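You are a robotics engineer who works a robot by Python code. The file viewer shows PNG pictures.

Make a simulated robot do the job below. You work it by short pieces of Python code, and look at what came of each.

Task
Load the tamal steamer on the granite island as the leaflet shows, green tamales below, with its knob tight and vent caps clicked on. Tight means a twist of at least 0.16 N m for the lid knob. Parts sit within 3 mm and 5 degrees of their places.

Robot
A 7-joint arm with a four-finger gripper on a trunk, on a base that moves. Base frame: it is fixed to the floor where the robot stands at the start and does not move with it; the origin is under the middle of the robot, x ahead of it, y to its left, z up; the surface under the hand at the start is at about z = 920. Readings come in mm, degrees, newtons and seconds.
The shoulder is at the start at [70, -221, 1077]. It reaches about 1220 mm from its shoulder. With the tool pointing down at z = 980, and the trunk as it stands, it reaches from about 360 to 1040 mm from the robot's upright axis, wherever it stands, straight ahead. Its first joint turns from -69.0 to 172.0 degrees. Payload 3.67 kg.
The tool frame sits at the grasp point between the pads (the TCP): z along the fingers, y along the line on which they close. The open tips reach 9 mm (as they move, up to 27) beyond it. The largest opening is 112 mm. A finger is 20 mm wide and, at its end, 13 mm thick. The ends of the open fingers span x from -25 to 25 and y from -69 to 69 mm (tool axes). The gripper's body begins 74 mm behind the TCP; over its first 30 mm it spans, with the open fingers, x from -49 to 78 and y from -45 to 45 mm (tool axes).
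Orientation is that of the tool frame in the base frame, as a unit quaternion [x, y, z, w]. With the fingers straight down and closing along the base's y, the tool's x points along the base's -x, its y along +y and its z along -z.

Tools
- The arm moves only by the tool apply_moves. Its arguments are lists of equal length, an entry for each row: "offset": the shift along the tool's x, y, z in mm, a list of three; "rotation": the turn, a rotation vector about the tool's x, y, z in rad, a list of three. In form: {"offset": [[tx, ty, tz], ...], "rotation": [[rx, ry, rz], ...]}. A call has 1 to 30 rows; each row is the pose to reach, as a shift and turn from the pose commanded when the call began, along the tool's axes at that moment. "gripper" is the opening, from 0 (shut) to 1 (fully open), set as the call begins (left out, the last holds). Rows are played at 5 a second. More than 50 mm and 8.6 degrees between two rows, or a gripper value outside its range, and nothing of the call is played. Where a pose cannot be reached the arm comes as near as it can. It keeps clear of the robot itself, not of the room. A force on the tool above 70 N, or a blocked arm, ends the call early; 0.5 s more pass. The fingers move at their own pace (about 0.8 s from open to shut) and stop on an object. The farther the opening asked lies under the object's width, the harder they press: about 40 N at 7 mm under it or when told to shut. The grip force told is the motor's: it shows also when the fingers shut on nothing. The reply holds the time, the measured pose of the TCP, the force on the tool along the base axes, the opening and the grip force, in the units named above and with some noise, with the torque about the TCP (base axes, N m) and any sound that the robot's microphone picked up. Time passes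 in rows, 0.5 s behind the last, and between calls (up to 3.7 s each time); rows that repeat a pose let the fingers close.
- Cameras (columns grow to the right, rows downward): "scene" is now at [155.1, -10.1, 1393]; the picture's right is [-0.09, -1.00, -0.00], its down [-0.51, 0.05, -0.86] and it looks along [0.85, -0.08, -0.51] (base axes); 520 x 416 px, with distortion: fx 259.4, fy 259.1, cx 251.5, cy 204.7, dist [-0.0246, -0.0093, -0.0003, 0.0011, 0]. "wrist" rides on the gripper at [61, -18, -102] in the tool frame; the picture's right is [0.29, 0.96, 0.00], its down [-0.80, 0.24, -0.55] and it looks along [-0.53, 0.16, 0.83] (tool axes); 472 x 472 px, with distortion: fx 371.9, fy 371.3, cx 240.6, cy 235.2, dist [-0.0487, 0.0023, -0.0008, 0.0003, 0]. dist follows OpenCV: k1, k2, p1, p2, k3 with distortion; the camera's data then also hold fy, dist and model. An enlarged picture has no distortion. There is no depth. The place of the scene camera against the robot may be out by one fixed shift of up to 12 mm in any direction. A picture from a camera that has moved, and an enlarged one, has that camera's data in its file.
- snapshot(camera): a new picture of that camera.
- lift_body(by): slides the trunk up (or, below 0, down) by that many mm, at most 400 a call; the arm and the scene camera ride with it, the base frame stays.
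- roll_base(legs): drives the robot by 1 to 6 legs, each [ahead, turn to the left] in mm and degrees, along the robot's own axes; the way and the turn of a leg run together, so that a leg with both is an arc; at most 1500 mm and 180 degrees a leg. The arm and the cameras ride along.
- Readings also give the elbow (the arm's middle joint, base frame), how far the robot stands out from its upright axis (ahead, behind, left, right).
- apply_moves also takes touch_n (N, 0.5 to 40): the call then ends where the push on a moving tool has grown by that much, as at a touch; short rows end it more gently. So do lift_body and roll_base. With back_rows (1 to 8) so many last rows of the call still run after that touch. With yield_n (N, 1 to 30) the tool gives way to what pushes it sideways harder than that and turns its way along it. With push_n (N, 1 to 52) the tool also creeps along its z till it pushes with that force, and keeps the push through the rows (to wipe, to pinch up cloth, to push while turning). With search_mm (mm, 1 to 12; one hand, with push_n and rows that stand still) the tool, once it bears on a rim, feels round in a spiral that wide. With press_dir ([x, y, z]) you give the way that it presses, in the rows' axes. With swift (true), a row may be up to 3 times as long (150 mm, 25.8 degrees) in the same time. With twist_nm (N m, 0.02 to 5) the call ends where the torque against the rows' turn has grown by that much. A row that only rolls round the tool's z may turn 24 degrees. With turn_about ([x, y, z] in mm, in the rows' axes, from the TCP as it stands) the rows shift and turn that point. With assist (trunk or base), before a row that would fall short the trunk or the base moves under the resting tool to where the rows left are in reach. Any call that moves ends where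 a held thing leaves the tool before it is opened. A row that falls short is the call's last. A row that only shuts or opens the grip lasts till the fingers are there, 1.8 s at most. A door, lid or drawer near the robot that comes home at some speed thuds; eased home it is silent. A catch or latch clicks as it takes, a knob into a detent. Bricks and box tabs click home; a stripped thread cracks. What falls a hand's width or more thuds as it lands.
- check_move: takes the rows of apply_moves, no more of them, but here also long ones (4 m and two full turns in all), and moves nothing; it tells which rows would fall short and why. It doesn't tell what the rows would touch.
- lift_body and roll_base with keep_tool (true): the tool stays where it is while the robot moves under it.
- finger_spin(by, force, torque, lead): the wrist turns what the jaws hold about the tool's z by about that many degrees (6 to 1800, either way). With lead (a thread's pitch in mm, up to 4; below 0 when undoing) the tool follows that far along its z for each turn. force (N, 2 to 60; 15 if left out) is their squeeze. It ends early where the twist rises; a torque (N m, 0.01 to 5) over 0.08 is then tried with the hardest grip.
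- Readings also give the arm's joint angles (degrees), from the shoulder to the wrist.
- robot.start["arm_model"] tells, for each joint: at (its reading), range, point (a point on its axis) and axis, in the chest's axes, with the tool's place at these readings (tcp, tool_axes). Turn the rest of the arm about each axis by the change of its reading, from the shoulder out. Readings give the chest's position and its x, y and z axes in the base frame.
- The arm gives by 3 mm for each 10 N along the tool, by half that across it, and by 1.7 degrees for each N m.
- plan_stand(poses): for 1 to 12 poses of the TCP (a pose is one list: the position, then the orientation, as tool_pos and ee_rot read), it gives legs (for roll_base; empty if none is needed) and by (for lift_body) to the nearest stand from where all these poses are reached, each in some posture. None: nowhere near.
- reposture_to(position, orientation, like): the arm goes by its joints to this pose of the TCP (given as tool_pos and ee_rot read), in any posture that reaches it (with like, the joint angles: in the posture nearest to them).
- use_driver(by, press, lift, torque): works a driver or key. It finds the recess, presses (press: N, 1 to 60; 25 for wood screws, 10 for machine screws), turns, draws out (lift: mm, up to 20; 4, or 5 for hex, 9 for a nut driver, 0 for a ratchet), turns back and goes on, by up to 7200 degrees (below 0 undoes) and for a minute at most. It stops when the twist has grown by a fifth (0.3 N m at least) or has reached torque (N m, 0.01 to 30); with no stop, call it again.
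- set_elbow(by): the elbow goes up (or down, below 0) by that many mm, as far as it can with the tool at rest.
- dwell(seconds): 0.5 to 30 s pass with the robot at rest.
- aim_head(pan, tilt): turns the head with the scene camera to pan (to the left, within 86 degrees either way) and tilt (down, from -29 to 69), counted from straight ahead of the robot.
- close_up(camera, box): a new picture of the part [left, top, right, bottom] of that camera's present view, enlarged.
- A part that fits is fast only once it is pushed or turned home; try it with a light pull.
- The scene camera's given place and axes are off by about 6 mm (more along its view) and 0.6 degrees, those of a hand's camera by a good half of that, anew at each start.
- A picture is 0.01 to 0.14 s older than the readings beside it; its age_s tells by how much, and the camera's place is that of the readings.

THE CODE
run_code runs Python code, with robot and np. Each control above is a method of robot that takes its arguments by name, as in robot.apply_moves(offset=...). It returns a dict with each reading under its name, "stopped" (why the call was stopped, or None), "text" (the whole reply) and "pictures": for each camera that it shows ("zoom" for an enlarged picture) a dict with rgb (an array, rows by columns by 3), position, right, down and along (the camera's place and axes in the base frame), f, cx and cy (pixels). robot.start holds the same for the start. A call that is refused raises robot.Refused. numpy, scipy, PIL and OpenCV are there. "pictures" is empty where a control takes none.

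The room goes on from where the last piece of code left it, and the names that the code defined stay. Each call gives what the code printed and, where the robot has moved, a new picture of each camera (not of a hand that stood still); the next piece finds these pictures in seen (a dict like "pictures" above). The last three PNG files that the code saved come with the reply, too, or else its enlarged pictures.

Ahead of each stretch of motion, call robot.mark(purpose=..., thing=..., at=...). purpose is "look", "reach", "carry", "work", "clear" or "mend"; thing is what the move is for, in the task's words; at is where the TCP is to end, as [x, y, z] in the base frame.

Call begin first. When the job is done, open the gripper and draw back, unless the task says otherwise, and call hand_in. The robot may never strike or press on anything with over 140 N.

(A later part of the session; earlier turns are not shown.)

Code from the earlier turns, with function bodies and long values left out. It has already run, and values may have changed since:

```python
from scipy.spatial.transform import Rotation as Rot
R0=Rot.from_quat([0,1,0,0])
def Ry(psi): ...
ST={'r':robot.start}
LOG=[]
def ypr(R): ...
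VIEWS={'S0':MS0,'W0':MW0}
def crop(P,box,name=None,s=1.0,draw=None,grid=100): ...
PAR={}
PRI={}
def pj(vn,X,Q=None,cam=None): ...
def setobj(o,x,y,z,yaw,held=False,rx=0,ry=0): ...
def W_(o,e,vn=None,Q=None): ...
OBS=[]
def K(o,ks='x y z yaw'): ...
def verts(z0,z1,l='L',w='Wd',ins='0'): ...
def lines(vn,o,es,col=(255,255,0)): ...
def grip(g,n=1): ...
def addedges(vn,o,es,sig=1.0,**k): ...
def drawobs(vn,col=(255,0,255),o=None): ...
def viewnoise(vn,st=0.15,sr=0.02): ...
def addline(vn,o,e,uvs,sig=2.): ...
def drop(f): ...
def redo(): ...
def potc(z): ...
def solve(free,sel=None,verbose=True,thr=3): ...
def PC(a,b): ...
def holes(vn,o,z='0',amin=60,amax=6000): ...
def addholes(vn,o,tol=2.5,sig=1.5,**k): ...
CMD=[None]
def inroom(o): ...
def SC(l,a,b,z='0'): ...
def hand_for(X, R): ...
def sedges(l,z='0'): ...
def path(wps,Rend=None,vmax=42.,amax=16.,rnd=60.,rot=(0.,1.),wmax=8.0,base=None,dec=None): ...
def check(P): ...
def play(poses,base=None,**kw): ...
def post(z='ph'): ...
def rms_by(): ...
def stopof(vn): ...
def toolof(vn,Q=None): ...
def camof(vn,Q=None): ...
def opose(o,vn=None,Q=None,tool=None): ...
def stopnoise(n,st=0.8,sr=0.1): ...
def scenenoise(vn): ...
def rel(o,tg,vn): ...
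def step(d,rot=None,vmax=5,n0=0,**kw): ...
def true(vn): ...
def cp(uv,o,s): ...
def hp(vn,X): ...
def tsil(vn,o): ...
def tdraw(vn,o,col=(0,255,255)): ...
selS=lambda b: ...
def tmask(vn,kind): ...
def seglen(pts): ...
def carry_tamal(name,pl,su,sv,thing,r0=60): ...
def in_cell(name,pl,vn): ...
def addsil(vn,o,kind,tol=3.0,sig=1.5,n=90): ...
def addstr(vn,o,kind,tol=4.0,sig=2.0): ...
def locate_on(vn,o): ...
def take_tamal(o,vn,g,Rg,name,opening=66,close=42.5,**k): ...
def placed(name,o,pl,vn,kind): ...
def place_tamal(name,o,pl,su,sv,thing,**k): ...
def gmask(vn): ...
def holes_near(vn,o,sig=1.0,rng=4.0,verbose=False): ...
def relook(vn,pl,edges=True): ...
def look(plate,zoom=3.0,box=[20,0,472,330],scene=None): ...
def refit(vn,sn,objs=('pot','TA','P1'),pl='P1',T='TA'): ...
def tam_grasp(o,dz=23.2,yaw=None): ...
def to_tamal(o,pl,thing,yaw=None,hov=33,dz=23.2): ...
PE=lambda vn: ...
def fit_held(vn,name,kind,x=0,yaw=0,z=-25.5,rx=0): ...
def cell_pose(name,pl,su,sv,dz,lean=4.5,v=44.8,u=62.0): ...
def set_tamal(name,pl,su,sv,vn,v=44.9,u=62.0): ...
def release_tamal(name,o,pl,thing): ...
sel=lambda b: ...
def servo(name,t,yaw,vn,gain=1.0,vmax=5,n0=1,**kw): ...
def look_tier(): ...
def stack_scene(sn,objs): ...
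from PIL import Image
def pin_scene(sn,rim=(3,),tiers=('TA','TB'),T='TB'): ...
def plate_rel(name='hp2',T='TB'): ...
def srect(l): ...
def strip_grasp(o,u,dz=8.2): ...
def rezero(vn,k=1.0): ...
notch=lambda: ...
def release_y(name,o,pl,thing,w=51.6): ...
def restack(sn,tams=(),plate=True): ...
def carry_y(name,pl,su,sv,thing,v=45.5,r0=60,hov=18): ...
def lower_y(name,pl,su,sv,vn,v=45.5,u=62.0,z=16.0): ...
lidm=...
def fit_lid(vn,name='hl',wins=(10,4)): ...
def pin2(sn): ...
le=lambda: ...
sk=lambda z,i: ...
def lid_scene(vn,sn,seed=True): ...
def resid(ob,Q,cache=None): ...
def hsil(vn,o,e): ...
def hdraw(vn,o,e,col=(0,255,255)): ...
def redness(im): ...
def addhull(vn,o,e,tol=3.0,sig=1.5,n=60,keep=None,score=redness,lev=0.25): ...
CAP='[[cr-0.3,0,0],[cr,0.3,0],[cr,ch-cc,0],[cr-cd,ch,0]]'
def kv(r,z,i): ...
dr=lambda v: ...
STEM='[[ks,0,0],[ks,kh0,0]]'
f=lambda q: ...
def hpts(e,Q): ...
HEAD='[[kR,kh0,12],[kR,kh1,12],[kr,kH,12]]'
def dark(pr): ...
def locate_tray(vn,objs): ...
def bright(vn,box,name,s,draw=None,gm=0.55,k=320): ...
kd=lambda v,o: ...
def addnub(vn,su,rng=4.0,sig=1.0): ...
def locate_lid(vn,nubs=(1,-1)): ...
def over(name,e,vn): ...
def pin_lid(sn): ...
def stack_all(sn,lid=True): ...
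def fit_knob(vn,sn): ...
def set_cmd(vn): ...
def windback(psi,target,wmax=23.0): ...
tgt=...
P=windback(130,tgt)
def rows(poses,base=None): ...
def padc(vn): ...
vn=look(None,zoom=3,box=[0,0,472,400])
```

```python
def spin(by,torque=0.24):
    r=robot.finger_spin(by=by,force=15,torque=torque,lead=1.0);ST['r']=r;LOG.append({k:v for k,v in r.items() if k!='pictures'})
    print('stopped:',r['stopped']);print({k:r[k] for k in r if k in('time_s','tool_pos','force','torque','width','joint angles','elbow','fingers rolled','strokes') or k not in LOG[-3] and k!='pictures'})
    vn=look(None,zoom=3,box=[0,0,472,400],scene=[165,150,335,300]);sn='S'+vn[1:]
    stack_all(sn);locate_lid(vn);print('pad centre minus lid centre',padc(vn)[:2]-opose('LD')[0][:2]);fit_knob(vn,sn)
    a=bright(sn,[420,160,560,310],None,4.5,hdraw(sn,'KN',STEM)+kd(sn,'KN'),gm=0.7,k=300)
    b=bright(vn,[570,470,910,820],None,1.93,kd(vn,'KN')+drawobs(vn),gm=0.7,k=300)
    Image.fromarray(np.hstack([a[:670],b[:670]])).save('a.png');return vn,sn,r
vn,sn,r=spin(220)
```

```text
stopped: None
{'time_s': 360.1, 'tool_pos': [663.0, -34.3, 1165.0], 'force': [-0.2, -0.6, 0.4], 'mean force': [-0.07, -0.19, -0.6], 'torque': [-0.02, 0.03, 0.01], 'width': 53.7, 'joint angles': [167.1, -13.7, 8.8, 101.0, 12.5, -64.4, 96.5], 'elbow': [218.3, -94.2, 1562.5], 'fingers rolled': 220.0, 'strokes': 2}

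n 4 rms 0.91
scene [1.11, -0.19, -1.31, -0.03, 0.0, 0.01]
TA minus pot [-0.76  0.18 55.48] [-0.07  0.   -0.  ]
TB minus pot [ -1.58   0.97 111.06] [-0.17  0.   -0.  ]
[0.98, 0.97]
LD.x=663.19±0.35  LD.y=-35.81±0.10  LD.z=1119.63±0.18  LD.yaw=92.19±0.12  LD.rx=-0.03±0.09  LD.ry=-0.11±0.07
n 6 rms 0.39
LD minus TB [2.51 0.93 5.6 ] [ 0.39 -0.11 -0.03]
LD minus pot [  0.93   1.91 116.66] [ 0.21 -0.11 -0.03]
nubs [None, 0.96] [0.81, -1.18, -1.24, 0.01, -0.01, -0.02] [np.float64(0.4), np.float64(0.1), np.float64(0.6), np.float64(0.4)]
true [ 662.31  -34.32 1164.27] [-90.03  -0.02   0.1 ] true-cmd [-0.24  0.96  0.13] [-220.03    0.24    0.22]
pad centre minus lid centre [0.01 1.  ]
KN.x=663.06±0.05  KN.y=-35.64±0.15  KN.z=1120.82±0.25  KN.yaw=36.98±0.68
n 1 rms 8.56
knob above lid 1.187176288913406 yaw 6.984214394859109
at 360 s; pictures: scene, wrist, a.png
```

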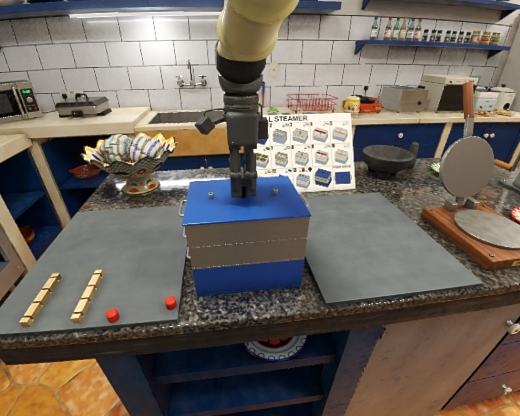

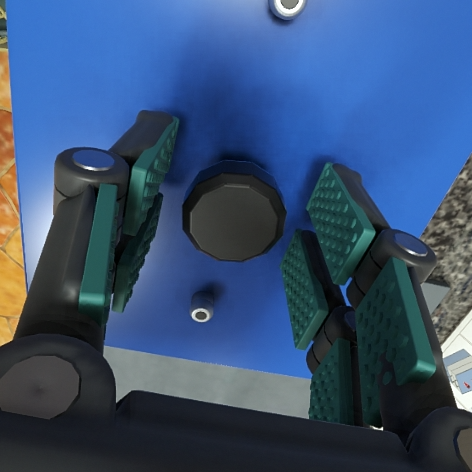

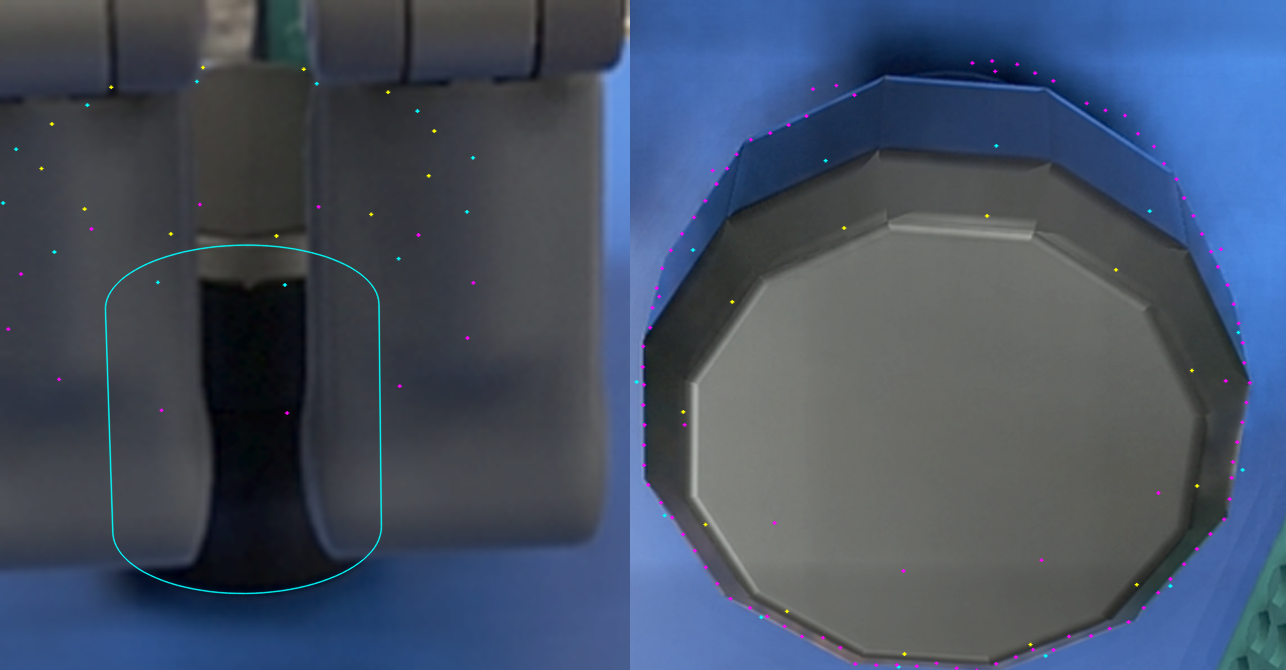

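```python
set_cmd(vn);grip(33.3/112)
step([-1.0,-3.2,0],n0=2,vmax=2)
print(ST['r']['elbow'])
vn=look(None,zoom=3,box=[0,0,472,400],scene=[95,150,335,330]);sn='S'+vn[1:]
stack_all(sn);locate_lid(vn);print('pad centre minus lid centre',padc(vn)[:2]-opose('LD')[0][:2])
# has the pot itself moved? compare with the caps, which have not been touched
sv={k:PAR[k] for o in('c1','c2') for k in K(o,'x y')}
for o in('c1','c2'):
    for tol in(3,1):addhull(sn,o,CAP,tol=tol,sig=1);solve(K(o,'x y'),lambda b:b['vn']==sn and b['o']==o,verbose=False)
print({k:round(PAR[k]-v,2) for k,v in sv.items()});PAR.update(sv)
crop(VIEWS[sn],[480,80,1500,960],'b.png',1.2,drawobs(sn))
```

```text
t 360.9 pos [ 663.   -34.6 1165. ] yaw/ty/tx [-90.     0.08   0.08] F [-0.5, 0.6, 0.4] T [0.01, -0.04, -0.06] w 36.6 gf 11.2 stopped None
    mean force: [-0.13, 0.07, 0.26] | joint angles: [167.1, -13.6, 8.8, 101.0, 12.5, -64.4, 96.5] | joints allow a turn about the tool's z of: [0.0, -330.0] | chest position: [-0.1, -0.1, 1078.7]
t 361.6 pos [ 661.5  -35.9 1165.5] yaw/ty/tx [-90.    -0.08   0.24] F [1.6, 4.1, -0.4] T [0.07, 0.0, 0.01] w 36.6 gf 11.1 stopped None
    joint angles: [166.8, -11.1, 10.8, 101.3, 9.2, -63.7, 99.2] | joints allow a turn about the tool's z of: [10.0, -330.0] | chest position: [0.1, 0.2, 1079.1]
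    at [ 659.78  -37.01 1163.42] [-90.08   0.02   0.07]  off aim [-1.54  0.52 -0.85]  meas-cmd [-1.54  0.52 -0.85] [-0.05  0.04 -0.03]
[217.8, -116.4, 1564.8]

n 4 rms 0.97
scene [1.43, -0.05, -1.23, -0.03, 0.0, 0.01]
TA minus pot [-0.55  0.29 55.48] [-0.05  0.   -0.  ]
TB minus pot [ -1.42   0.87 111.06] [-0.15  0.   -0.  ]
[0.97, 0.97]
LD.x=662.74±0.35  LD.y=-37.48±0.10  LD.z=1119.63±0.18  LD.yaw=92.20±0.12  LD.rx=-0.01±0.09  LD.ry=-0.12±0.07
n 6 rms 0.48
LD minus TB [ 1.9  -0.64  5.6 ] [ 0.38 -0.12 -0.01]
LD minus pot [  0.48   0.23 116.65] [ 0.22 -0.12 -0.01]
nubs [None, 0.97] [2.0, 1.1, 0.68, 0.06, -0.02, 0.0] [np.float64(0.4), np.float64(0.5), np.float64(0.8), np.float64(0.4)]
true [ 661.77  -35.91 1164.11] [-90.08   0.     0.12] true-cmd [ 0.46  1.62 -0.16] [-0.05  0.02  0.02]
pad centre minus lid centre [-0.09  1.1 ]
{'c1.x': 0.07, 'c1.y': -1.32, 'c2.x': 0.06, 'c2.y': -1.34}
b.png origin 480 80 scale 1.2 (1056, 1181, 3)
at 362 s; pictures: scene, wrist, b.png
```

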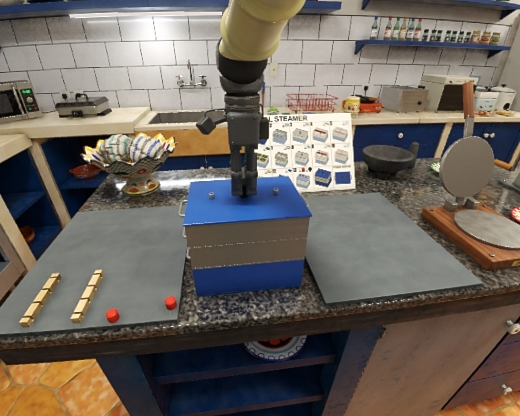

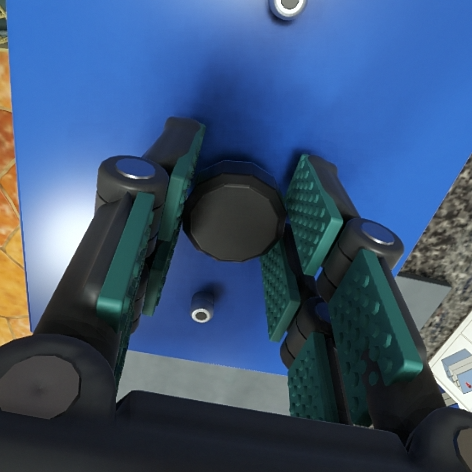

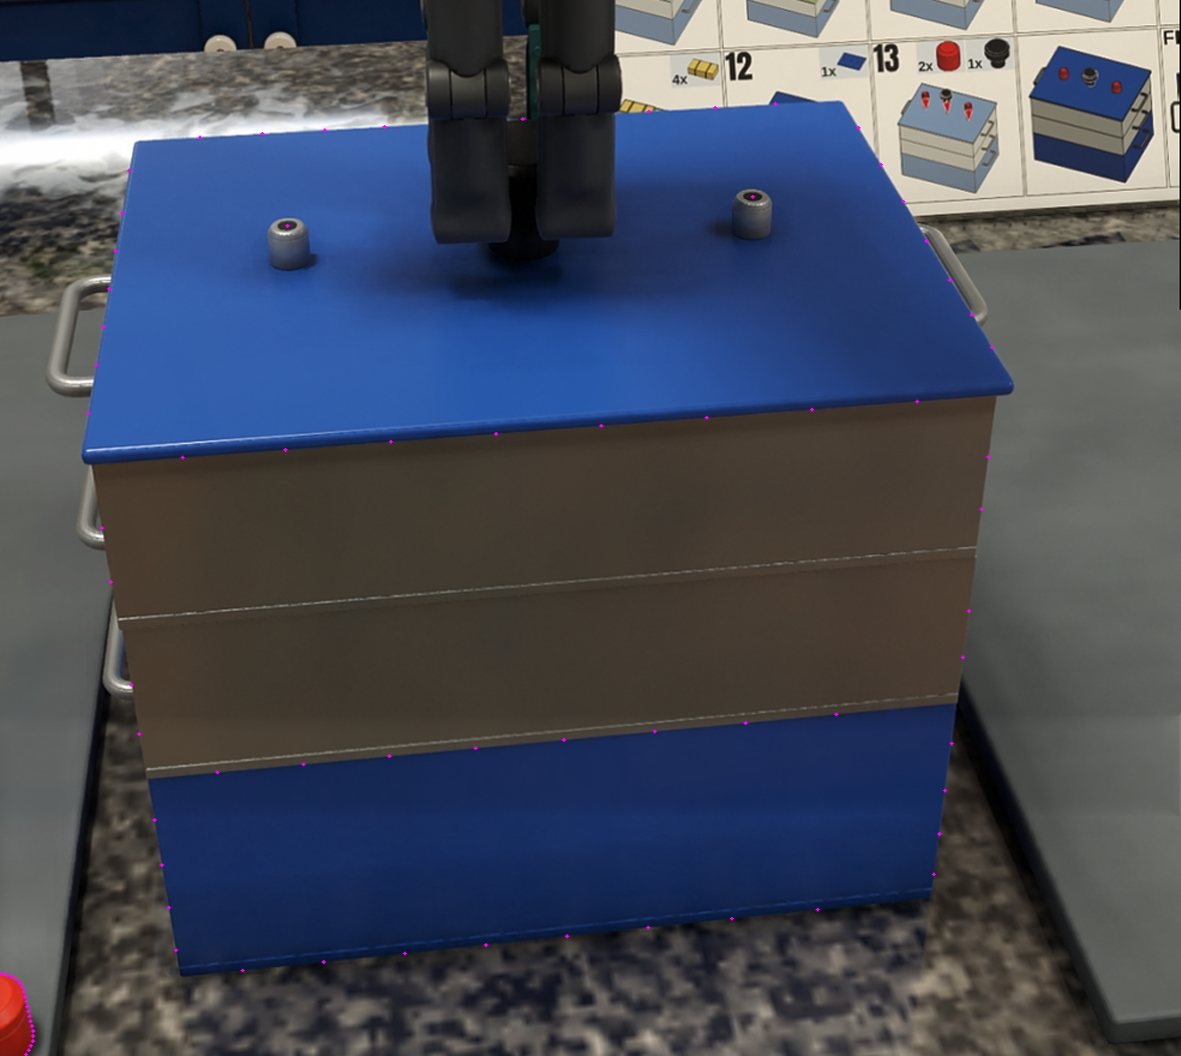

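```python
for o in('c1','c2'):PAR[o+'.y']-=1.33
def fit_knob(vn,sn):
    PAR['KN.x'],PAR['KN.y']=PAR['LD.x'],PAR['LD.y'];drop(lambda b:b['o']=='KN');z0=PAR['KN.z']
    for k,s in dict(x=0.3,y=0.3,z=3).items():PRI['KN.'+k]=(PAR['KN.'+k],s)
    best=None
    for y0 in range(0,30,5):
        PAR.update({'KN.yaw':y0,'KN.z':z0,'KN.x':PAR['LD.x'],'KN.y':PAR['LD.y']});PRI['KN.yaw']=(y0,10)
        for tol in(2,1.0):
            addhull(vn,'KN',HEAD,tol=tol,sig=2,score=dark,lev=0,n=96);solve(K('KN'),lambda b:b['o']=='KN' and b['vn']==vn,verbose=False)
        e=-(np.abs(resid([b for b in OBS if b['o']=='KN'][0],PAR))<1).sum()
        if best is None or e<best[0]:best=(e,{k:PAR[k] for k in K('KN')})
    PAR.update(best[1]);PRI['KN.yaw']=(PAR['KN.yaw'],10);addhull(vn,'KN',HEAD,tol=0.7,sig=2,score=dark,lev=0,n=96)
    solve(K('KN'),lambda b:b['o']=='KN',thr=99);print('knob above lid',PAR['KN.z']-PAR['LD.z'],'yaw',PAR['KN.yaw']%30)
vn,sn,r=spin(900)
```

```text
stopped: the twist at the wrist rose to the torque asked for
{'time_s': 391.8, 'tool_pos': [661.5, -35.3, 1165.5], 'force': [0.2, 0.8, 0.5], 'torque': [0.02, -0.02, 0.0], 'width': 52.5, 'joint angles': [156.5, 13.0, 35.6, 101.4, -26.3, -67.9, -22.0], 'elbow': [300.7, -319.6, 1537.0], 'fingers rolled': 243.0, 'strokes': 4}

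n 4 rms 0.43
scene [0.95, 0.22, -0.82, -0.03, -0.0, 0.01]
TA minus pot [-0.4   1.   55.48] [-0.04  0.   -0.  ]
TB minus pot [ -0.42   1.03 111.06] [-0.02  0.   -0.  ]
[0.98, 0.97]
LD.x=663.45±0.35  LD.y=-36.33±0.10  LD.z=1119.22±0.18  LD.yaw=92.81±0.12  LD.rx=0.02±0.09  LD.ry=-0.08±0.07
n 6 rms 0.57
LD minus TB [1.61 0.36 5.19] [ 0.86 -0.08  0.02]
LD minus pot [  1.19   1.38 116.25] [ 0.83 -0.08  0.02]
nubs [0.98, None] [-0.34, -1.55, -1.28, -0.01, -0.01, 0.02] [np.float64(0.2), np.float64(0.1), np.float64(0.2), np.float64(0.2)]
true [ 662.94  -37.   1163.  ] [62.64 -0.5  -0.5 ] true-cmd [ 1.63  0.52 -1.27] [152.67  -0.48  -0.6 ]
pad centre minus lid centre [-1.07  0.16]
KN.x=663.33±0.05  KN.y=-36.18±0.13  KN.z=1119.94±0.22  KN.yaw=4.32±0.58
n 1 rms 4.6
knob above lid 0.7145324024083948 yaw 4.318088975011653
at 392 s; pictures: scene, wrist, a.png
```

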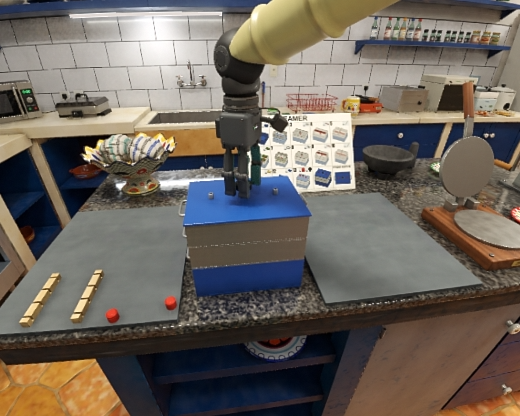

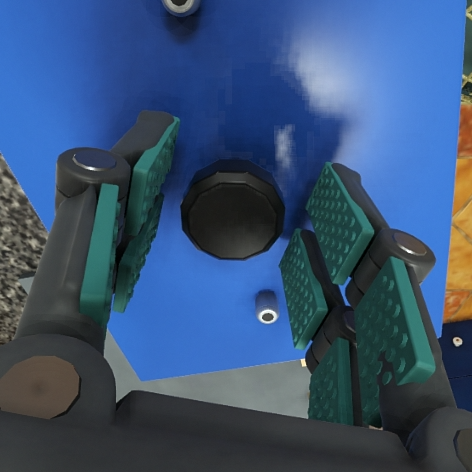

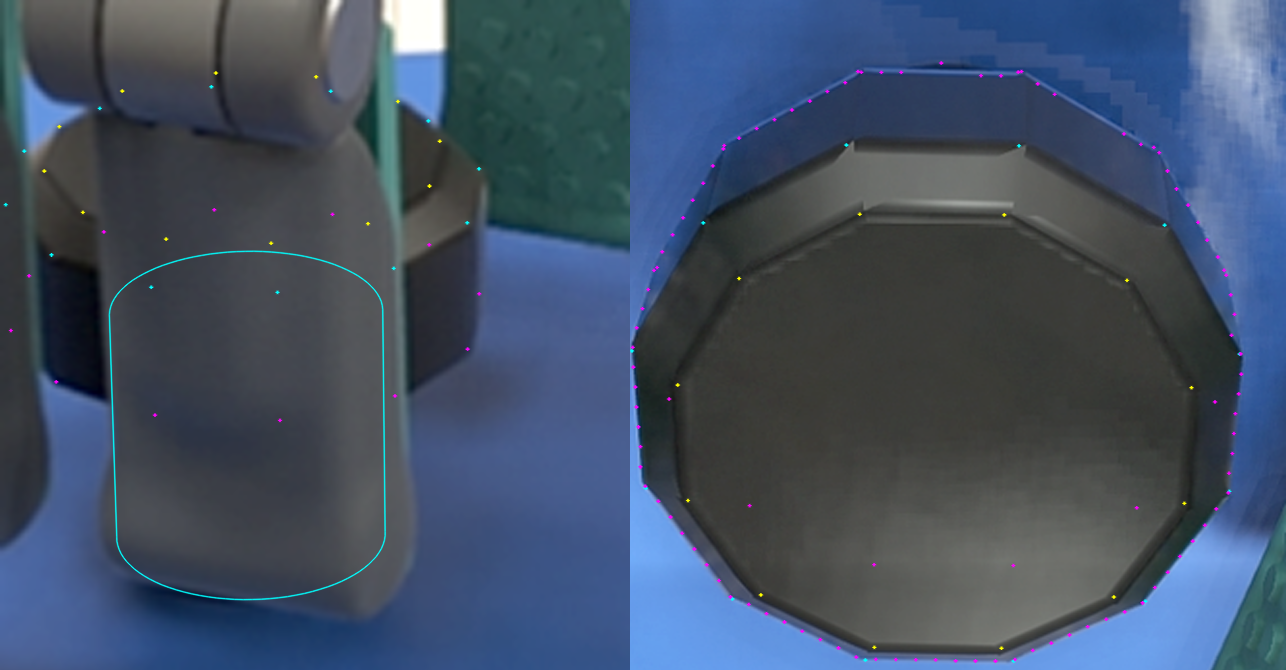

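```python
def seams(v,s=7):
    out=[]
    for o,z in(('TB','0'),('TA','0'),('pot','0')):
        row=[]
        for su in(1,-1):
            q=pj(v,W_(o,f'[{su}*L/2,Wd/2,{z}]',v).reshape(1,3))[0];im=bright(v,[q[0]-22,q[1]-22,q[0]+22,q[1]+22],None,s,gm=0.7,k=330);row.append(im[:44*s,:44*s])
        out.append(np.hstack(row))
    return np.vstack(out)
print(sn)
Image.fromarray(np.hstack([seams('S95'),np.zeros((924,20,3),np.uint8),seams(sn)])).save('a.png')
crop(VIEWS[sn],[40,80,980,960],'b.png',1.35,drawobs(sn))
```

```text
S107
b.png origin 40 80 scale 1.35 (1120, 1269, 3)
at 392 s; pictures: a.png, b.png
```

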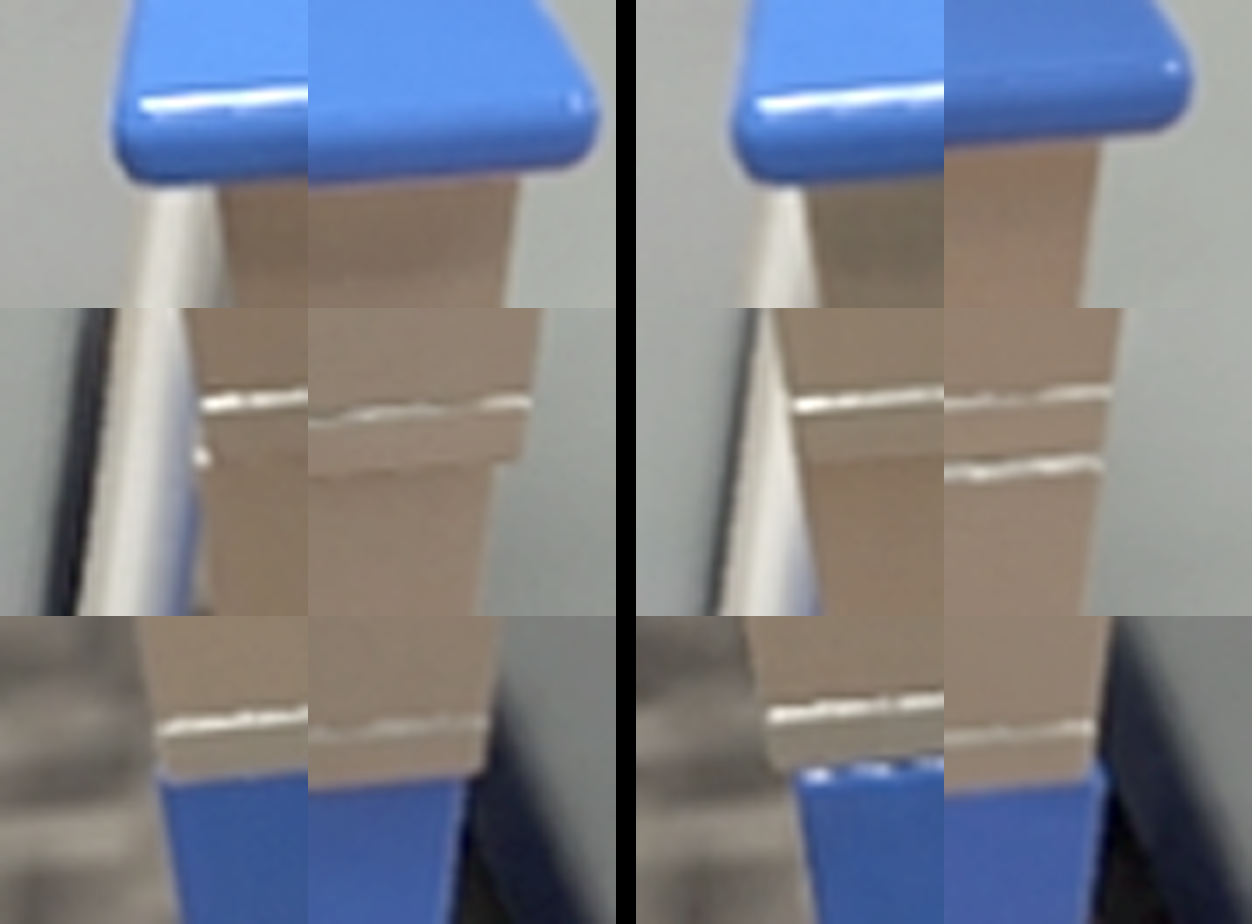

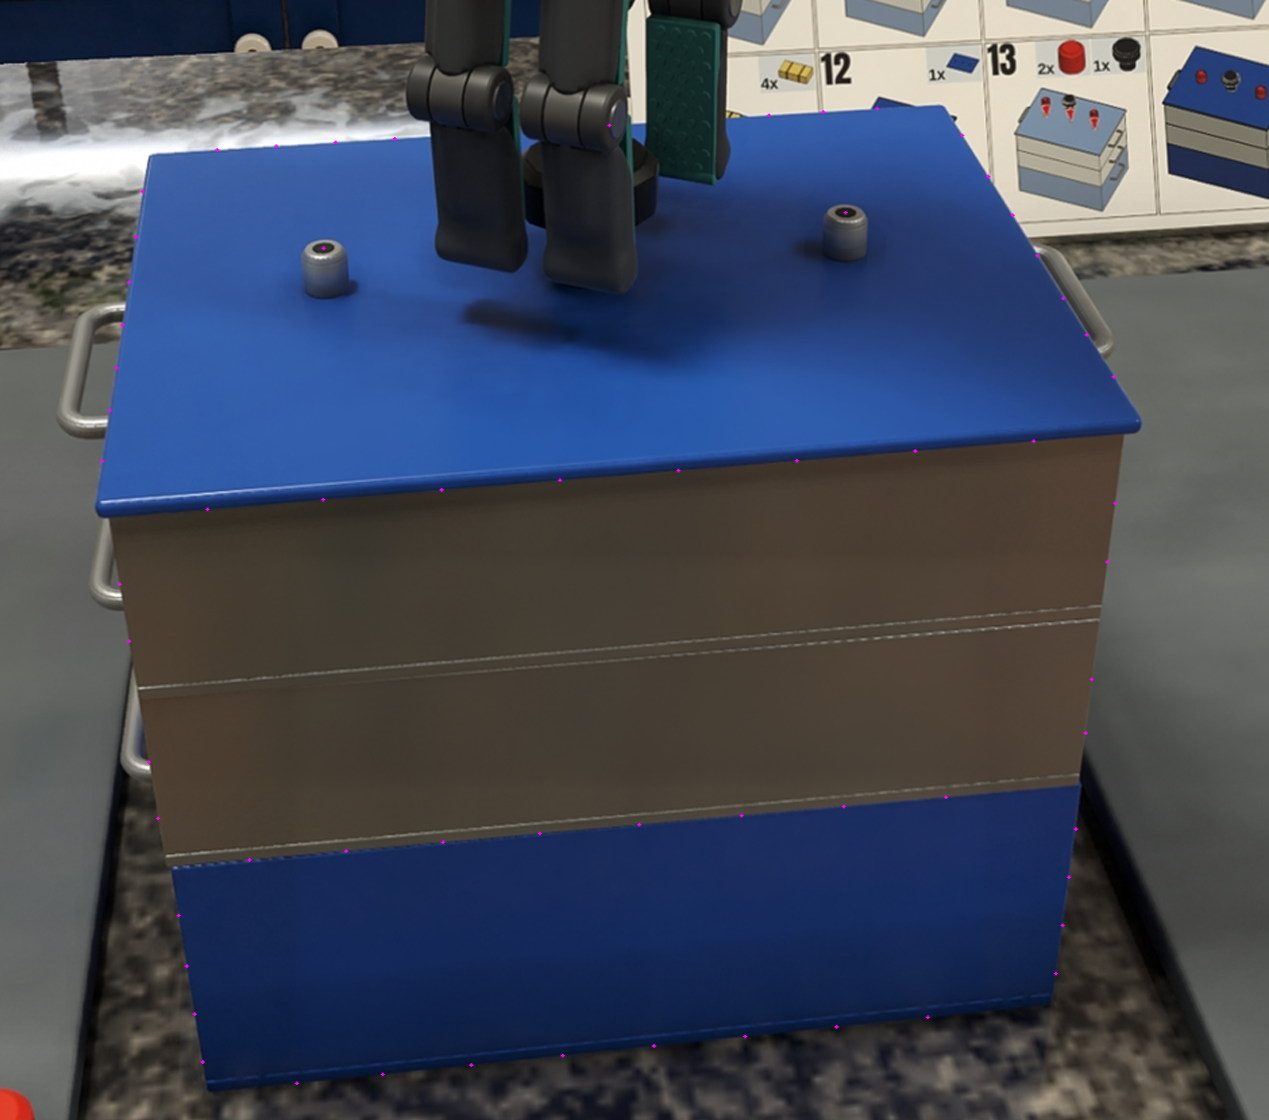

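```python
YEL={k:PAR[k] for k in('TL','TW','TH','TR')};PAR.update(TL=90.1,TW=45.4,TH=26.0,TR=9.4)
cur_={k:PAR[k] for o in('TA','TB') for k in K(o)}
print([k for k in VIEWS if k[0]=='S' and k[1:].isdigit() and 30<int(k[1:])<50])
def green_in(v,objs):
    drop(lambda b:b['vn']==v);pin2(v)
    for k in K('TA'):PRI[k]=(dict(x=662,y=-38,z=1058.45,w=92.2)[k[-1]],dict(x=0.7,y=2,z=0.1,w=0.4)[k[-1]]);PAR[k]=PRI[k][0]
    for win in(8,4):addedges(v,'TA',verts('0','-Ht')[::3],win=win,minlen=60,tr=(0.2,0.85));solve(K('TA'),lambda b:b['vn']==v and b['o']=='TA',verbose=False)
    rel('TA','pot',v);dr_=[]
    for o0 in objs:
        o=o0+'q';setobj(o,PAR[o0+'.x'],PAR[o0+'.y'],1022.8,PAR[o0+'.yaw']);drop(lambda b:b['o']==o)
        for k in K(o):PRI[k]=(PAR[k],dict(x=2,y=3,z=0.1,w=1)[k[-1]])
        for tol in(3,1.2):
            addstr(v,o,'g',3.5,1.0);addsil(v,o,'g',tol,1.0)
            for b in OBS:
                if b['o']==o and b['kind']=='S':
                    c=pj(v,W_(o,np.array([[0,0,PAR['TH']/2]]),v))[0];b['uv']=b['uv'][b['uv'][:,1]<c[1]-3]
            solve(K(o,'x y yaw'),lambda b:b['o']==o,verbose=False)
        in_cell(o,'pot',v)
green_in('S48',['G1','G2'])
crop(VIEWS['S48'],[60,130,960,560],'a.png',1.5,drawobs('S48'))
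PAR.update(cur_)
```

```text
['S32', 'S33', 'S37', 'S41', 'S42', 'S44', 'S45', 'S46', 'S47', 'S48']

n 4 rms 1.1
scene [-0.36, 0.19, -1.55, -0.03, -0.01, 0.02]
TA minus pot [-0.55 -0.71 55.48] [ 0.16  0.   -0.  ]
G1q on plate (u,v,z) [ 61.32 -45.67  19.83] [-179.8    0.    -0. ]
G2q on plate (u,v,z) [-61.31 -45.4   19.83] [-179.8    0.    -0. ]
a.png origin 60 130 scale 1.5 (645, 1350, 3)
at 392 s; pictures: a.png
```

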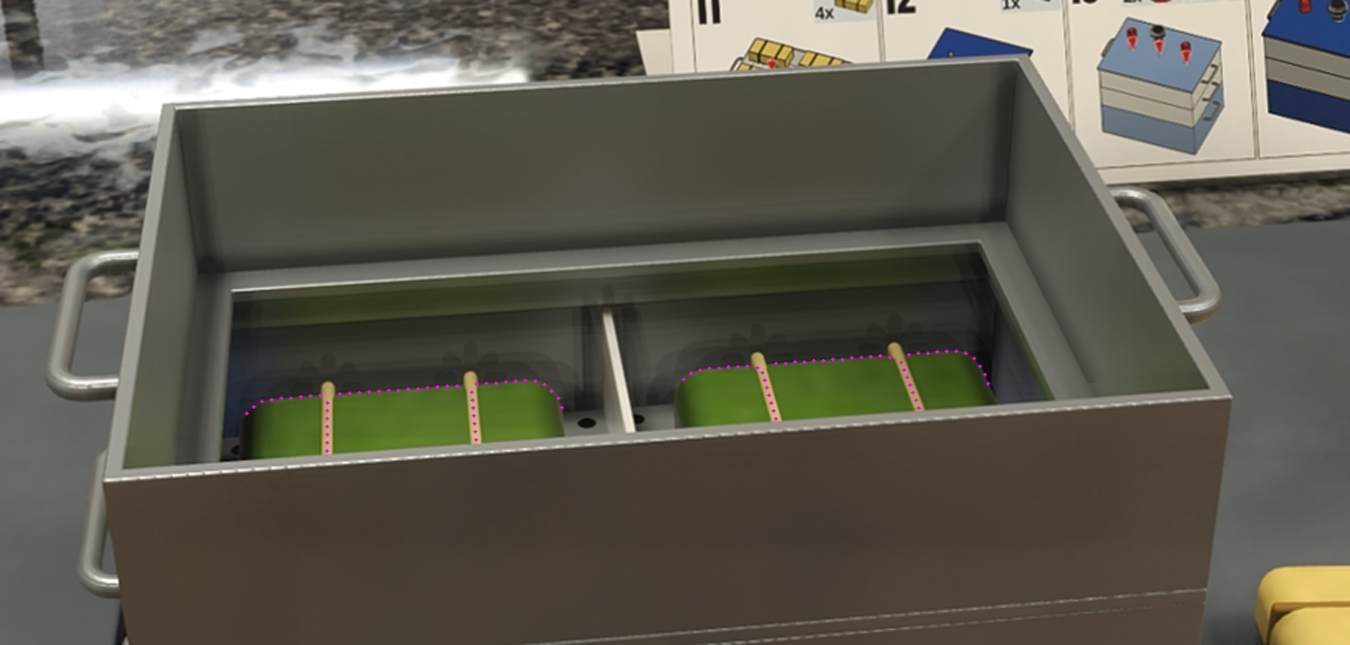

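```python
PAR.update(YEL)
set_cmd(vn);robot.mark(purpose='work',thing='lid knob',at=CMD[0][0].tolist())
r=grip(29.5/112);print(r['torque'])
p0,Rc=CMD[0];P=[(p0,Rc*Rot.from_rotvec([0,0,np.radians(a)])) for a in np.arange(1,13)*0.5]
r=play(P,twist_nm=0.26);print(r['text'])
T=[r['torque']]+[robot.dwell(seconds=0.5)['torque'] for i in range(2)];print(T,np.mean(T,0))
vn=look(None,zoom=3,box=[0,0,472,400],scene=[95,150,335,330]);sn='S'+vn[1:]
k0=PAR['KN.yaw']-PAR['LD.yaw']
stack_all(sn);locate_lid(vn);fit_knob(vn,sn);print('knob turned on the lid by',(PAR['KN.yaw']-PAR['LD.yaw']-k0+15)%30-15)
Image.fromarray(seams(sn)).save('a.png')
```

```text
t 392.6 pos [ 662.1  -36.4 1165.4] yaw/ty/tx [62.52 -0.4  -0.43] F [0.1, 1.8, 2.3] T [0.04, 0.04, -0.01] w 36.5 gf 31.5 stopped None
    mean force: [0.7, 0.64, 1.33] | joint angles: [156.5, 13.0, 35.6, 101.2, -26.2, -68.0, -21.9] | joints allow a turn about the tool's z of: [120.0, -180.0] | chest position: [-0.2, -0.2, 1079.0]
[0.04, 0.04, -0.01]
t 393.9 pos [ 662.2  -36.6 1165.4] yaw/ty/tx [61.59 -0.33 -0.34] F [-0.6, 0.5, 0.6] T [0.05, -0.01, 0.06] w 36.5 gf 30.4 stopped stopped in row 4: the torque grew by the amount asked; the commanded pose is now the measured one
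    joint angles: [156.6, 12.9, 35.4, 101.2, -26.0, -67.9, -21.4] | joints allow a turn about the tool's z of: [120.0, -180.0] | chest position: [-0.1, -0.2, 1079.0] | stopped in row 4: the torque grew by the amount asked; the commanded pose is now the measured one
    at [ 663.1   -36.79 1165.31] [61.82 -0.4  -0.36]  off aim [0.15 0.22 2.31]  meas-cmd [0.15 0.22 0.  ] [1.17 0.1  0.14]
time_s: 393.9
tool_pos: [662.2, -36.6, 1165.4]
ee_rot: [-0.512, 0.859, -0.004, 0.001]
force: [-0.6, 0.5, 0.6]
torque: [0.05, -0.01, 0.06]
width: 36.5
grasp_force: 30.4
joint angles: [156.6, 12.9, 35.4, 101.2, -26.0, -67.9, -21.4]
elbow: [299.8, -318.4, 1536.1]
joints allow a turn about the tool's z of: [120.0, -180.0]
trunk travel left (down, up): [-528.0, 312.0]
robot x, y, heading: [-0.4, -2.1, -0.1]
stands out: [726.0, 280.0, 300.0, 402.0]
chest position: [-0.1, -0.2, 1079.0]
chest axes: [[1.0, 0.0, -0.0001], [0.0, 1.0, 0.0001], [0.0001, -0.0001, 1.0]]
head pan, tilt: [-5.4, 30.9]
stopped in row 4: the torque grew by the amount asked; the commanded pose is now the measured one
[[0.05, -0.01, 0.06], [0.05, 0.03, 0.06], [0.02, -0.01, -0.03]] [0.04 0.   0.03]

n 4 rms 0.44
scene [0.91, 0.24, -0.79, -0.03, -0.0, 0.01]
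TA minus pot [-0.21  1.07 55.48] [-0.02  0.   -0.  ]
TB minus pot [ -0.04   1.12 111.06] [ 0.02  0.   -0.  ]
[0.97, 0.97]
LD.x=663.32±0.35  LD.y=-36.34±0.10  LD.z=1119.24±0.18  LD.yaw=92.51±0.12  LD.rx=0.04±0.09  LD.ry=-0.10±0.07
n 6 rms 0.55
LD minus TB [1.11 0.25 5.21] [ 0.52 -0.1   0.04]
LD minus pot [  1.07   1.37 116.27] [ 0.54 -0.1   0.04]
nubs [None, None] [0.44, -0.02, -1.08, -0.0, -0.0, -0.02] [np.float64(0.1), np.float64(0.3), np.float64(0.5)]
true [ 663.61  -36.78 1164.24] [61.79 -0.39 -0.34] true-cmd [ 0.67  0.22 -1.07] [1.15 0.11 0.16]
KN.x=663.31±0.06  KN.y=-36.00±0.17  KN.z=1119.63±0.31  KN.yaw=2.26±0.72
n 1 rms 4.55
knob above lid 0.3919742279847469 yaw 2.2615550423115875
knob turned on the lid by -1.7608185171634148
at 395 s; pictures: scene, wrist, a.png
```

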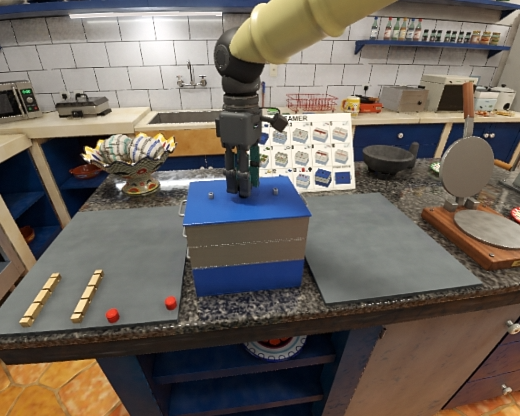

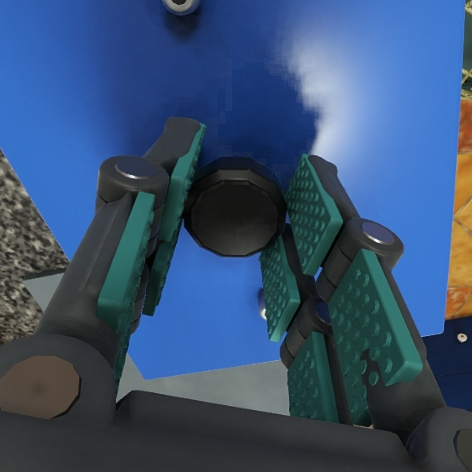

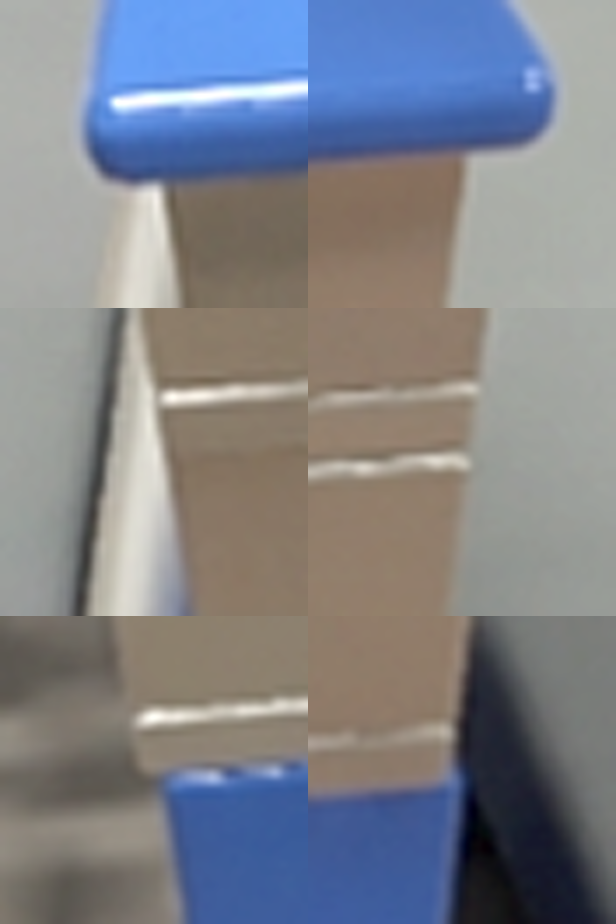

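```python
hm=lambda su=1,e=145.5,z=-9.5:[f'[[{su*e},-26,{z}],[{su*e},26,{z}]]',f'[[{su*(e-6)},-26,{z}],[{su*(e-6)},26,{z}]]',f'[[{su*120},35,{z}],[{su*e},35,{z}]]',f'[[{su*120},-35,{z}],[{su*e},-35,{z}]]']
print(VIEWS[sn]['rgb'].shape)
crop(VIEWS[sn],[480,250,700,700],'a.png',2.6,sum([lines(sn,o,hm()) for o in('TB','TA','pot')],[]))
```

```text
(1108, 1464, 3)
a.png origin 480 250 scale 2.6 (1170, 572, 3)
at 395 s; pictures: a.png
```

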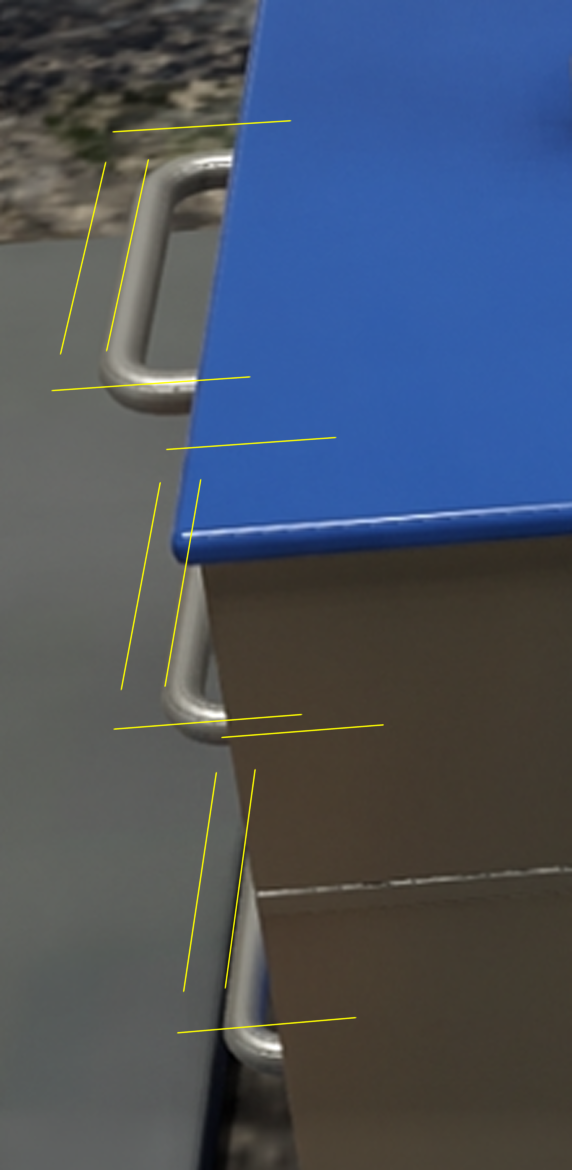

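```python
from PIL import Image
a=robot.snapshot(camera='scene')['pictures']['scene']['rgb'];b=robot.snapshot(camera='wrist')['pictures']['wrist']['rgb']
Image.fromarray(a).resize((1040,832)).save('s.png');Image.fromarray(b).resize((944,944)).save('w.png')
c=robot.close_up(camera='scene',box=[150,150,340,310])['pictures']['zoom']['rgb'];Image.fromarray(c).save('z.png');print(c.shape)
print({k:round(v,2) for k,v in PAR.items() if k.split('.')[0] in('pot','TA','TB','LD','c1','c2','kn','hand') })
print({k:round(v,2) for k,v in PAR.items() if '.' not in k })
print(sorted(set(k.split('.')[0] for k in PAR if '.' in k and not k[0] in 'WSs')))
```

```text
(417, 520, 3)
{'pot.x': 662.26, 'pot.y': -37.71, 'pot.z': 1002.97, 'pot.yaw': 91.97, 'pot.rx': 0.0, 'pot.ry': 0.0, 'hand.x': 0.48, 'hand.y': 0.88, 'hand.z': 0.0, 'hand.yaw': 0.0, 'hand.rx': 0.0, 'hand.ry': 0.0, 'TA.x': 662.05, 'TA.y': -36.65, 'TA.z': 1058.45, 'TA.yaw': 91.96, 'TA.rx': 0.0, 'TA.ry': 0.0, 'TB.x': 662.22, 'TB.y': -36.6, 'TB.z': 1114.03, 'TB.yaw': 92.0, 'TB.rx': 0.0, 'TB.ry': 0.0, 'LD.x': 663.32, 'LD.y': -36.34, 'LD.z': 1119.24, 'LD.yaw': 92.51, 'LD.rx': 0.04, 'LD.ry': -0.1, 'c1.x': 538.2, 'c1.y': 128.75, 'c1.z': 930.9, 'c1.yaw': 0.0, 'c1.rx': 0.0, 'c1.ry': 0.0, 'c2.x': 516.41, 'c2.y': 241.13, 'c2.z': 930.9, 'c2.yaw': 0.0, 'c2.rx': 0.0, 'c2.ry': 0.0, 'kn.x': 558.63, 'kn.y': 182.87, 'kn.z': 930.9, 'kn.yaw': -3.55, 'kn.rx': 0.0, 'kn.ry': 0.0}
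{'wrist0': 2.59, 'wrist3': -0.0, 'scene0': -2.99, 'scene3': 0.32, 'wrist1': -4.94, 'wrist4': -0.02, 'scene1': -1.9, 'scene4': -0.26, 'wrist2': 0.91, 'wrist5': -0.0, 'scene2': 9.89, 'scene5': 0.04, 'L': 240.34, 'Wd': 179.84, 'tw': 3.57, 'Hp': 84.73, 'Ht': 55.18, 'LL': 246.62, 'LW': 185.93, 'vy': 70.37, 'vh': 12.51, 'xo': 24.65, 'xi': 5.37, 'hw1': 19.0, 'zt1': -25.96, 'zp1': 17.53, 'ky1': 30.06, 'kz1': 22.71, 'kx': 26.32, 'py': 28.0, 'pz': 77.0, 'led': 10.55, 'zl': -51.54, 'hw1t': 17.32, 'twp': 3.7, 'PL': 230.22, 'PW': 170.12, 'RL': 227.81, 'SL': 167.95, 'sh': 35.79, 'st': 2.6, 'nw': 4.67, 'ph': 32.0, 'TL': 90.1, 'TW': 48.2, 'TH': 25.8, 'TR': 9.4, 'su': 20.01, 'sz': 0, 'tz0': 931.0, 'sth': 14.2, 'lt': 4.53, 'cr': 10.9, 'ch': 19.99, 'cc': 2.77, 'cd': 3.0, 'kR': 18.86, 'kr': 15.72, 'kH': 33.91, 'kh1': 31.25, 'kh0': 20.18, 'ks': 10.9}
['G1', 'G1q', 'G1s', 'G1sw', 'G2', 'G2q', 'G2s', 'G2sw', 'G3', 'G3s', 'G3sw', 'G4', 'G4s', 'KN', 'LD', 'P1', 'P2', 'R1', 'R1s', 'R2', 'T0', 'T1', 'T10', 'T100', 'T101', 'T102', 'T103', 'T104', 'T105', 'T106', 'T107', 'T108', 'T11', 'T12', 'T13', 'T14', 'T15', 'T16', 'T17', 'T18', 'T19', 'T2', 'T20', 'T21', 'T22', 'T23', 'T24', 'T25', 'T26', 'T27', 'T28', 'T29', 'T3', 'T30', 'T31', 'T32', 'T33', 'T34', 'T35', 'T36', 'T37', 'T38', 'T39', 'T40', 'T41', 'T42', 'T42x', 'T43', 'T44', 'T45', 'T46', 'T47', 'T48', 'T49', 'T5', 'T50', 'T51', 'T52', 'T53', 'T54', 'T55', 'T56', 'T57', 'T58', 'T59', 'T6', 'T60', 'T61', 'T62', 'T63', 'T64', 'T65', 'T66', 'T67', 'T68', 'T69', 'T70', 'T71', 'T72', 'T73', 'T74', 'T75', 'T76', 'T77', 'T78', 'T79', 'T8', 'T80', 'T81', 'T82', 'T83', 'T84', 'T85', 'T86', 'T87', 'T88', 'T89', 'T9', 'T90', 'T91', 'T92', 'T93', 'T94', 'T95', 'T96', 'T97', 'T98', 'T99', 'TA', 'TB', 'Y1', 'Y2', 'Y3', 'Y4', 'c1', 'c2', 'g1', 'g2', 'g3', 'g4',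 'hA', 'hB', 'hand', 'hg1', 'hg2', 'hg3', 'hg4', 'hk', 'hl', 'hp1', 'hp2', 'hr1', 'hr2', 'hw1', 'hw2', 'hy1', 'hy2', 'hy3', 'hy4', 'kn', 'lid', 'p1', 'p2', 'pot', 'r1', 'r2', 'tA', 'tB', 'tB2', 'w1', 'w2', 'y1', 'y2', 'y3', 'y4']
at 395 s; pictures: s.png, w.png, z.png
```

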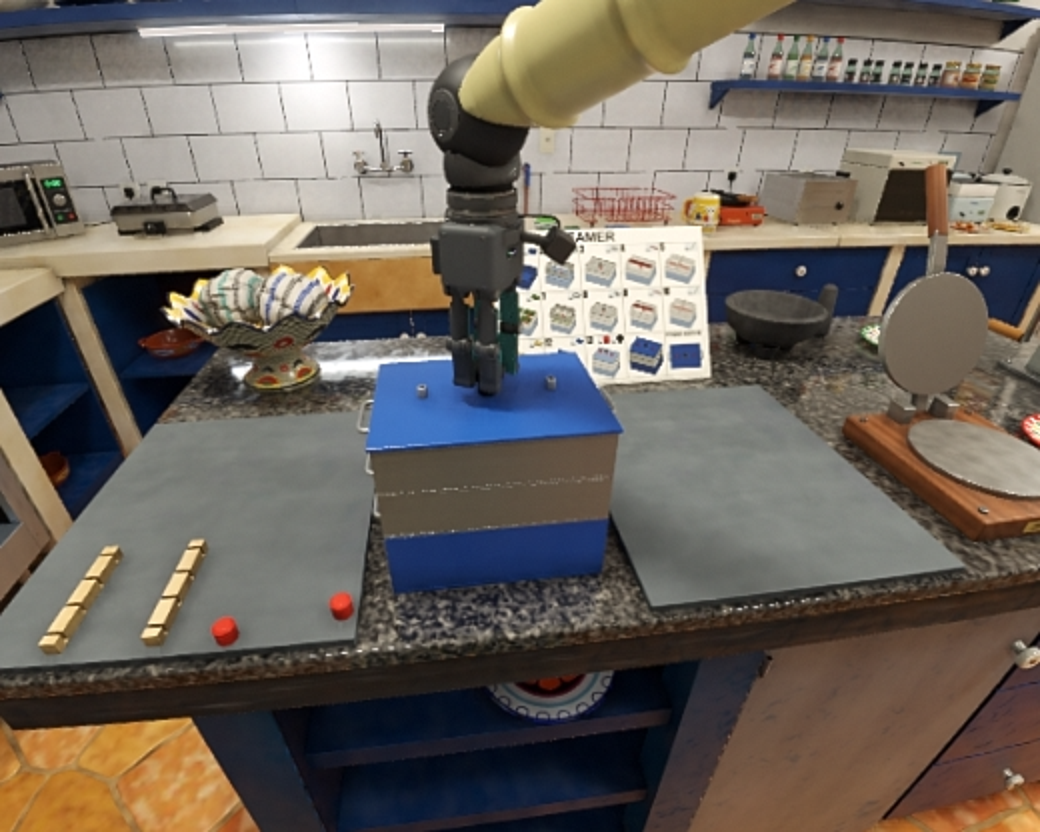

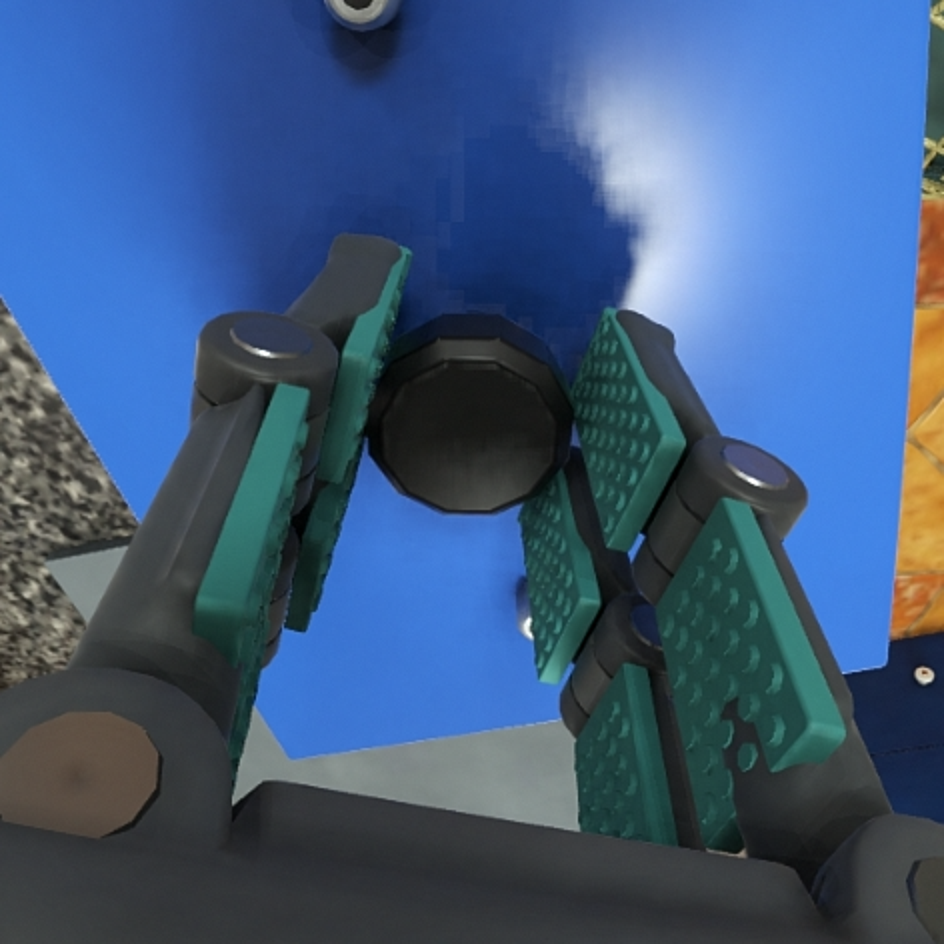

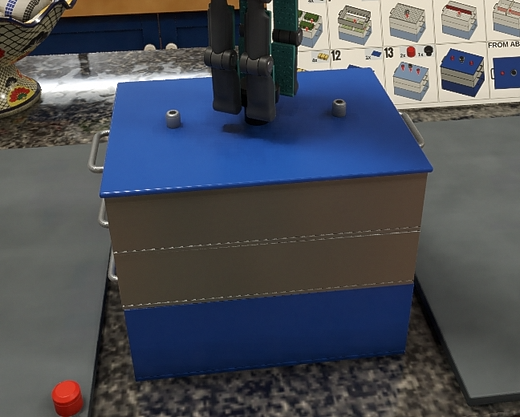

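```python
ims=[]
for box in ([262,108,312,158],[305,108,360,158],[262,148,312,198],[305,148,360,198]):
    c=robot.close_up(camera='scene',box=box)['pictures']['zoom']['rgb'];ims.append(np.array(Image.fromarray(c).resize((600,600),Image.LANCZOS)))
Image.fromarray(np.vstack([np.hstack(ims[:2]),np.hstack(ims[2:])])).save('leaf.png')
import os;print([f for f in os.listdir('.') if f.endswith('.png')][:80])
```

```text
['leaf.png', 'a.png', 'c.png', 's.png', 'w.png', 'z.png', 'b.png']
at 395 s; pictures: leaf.png
```

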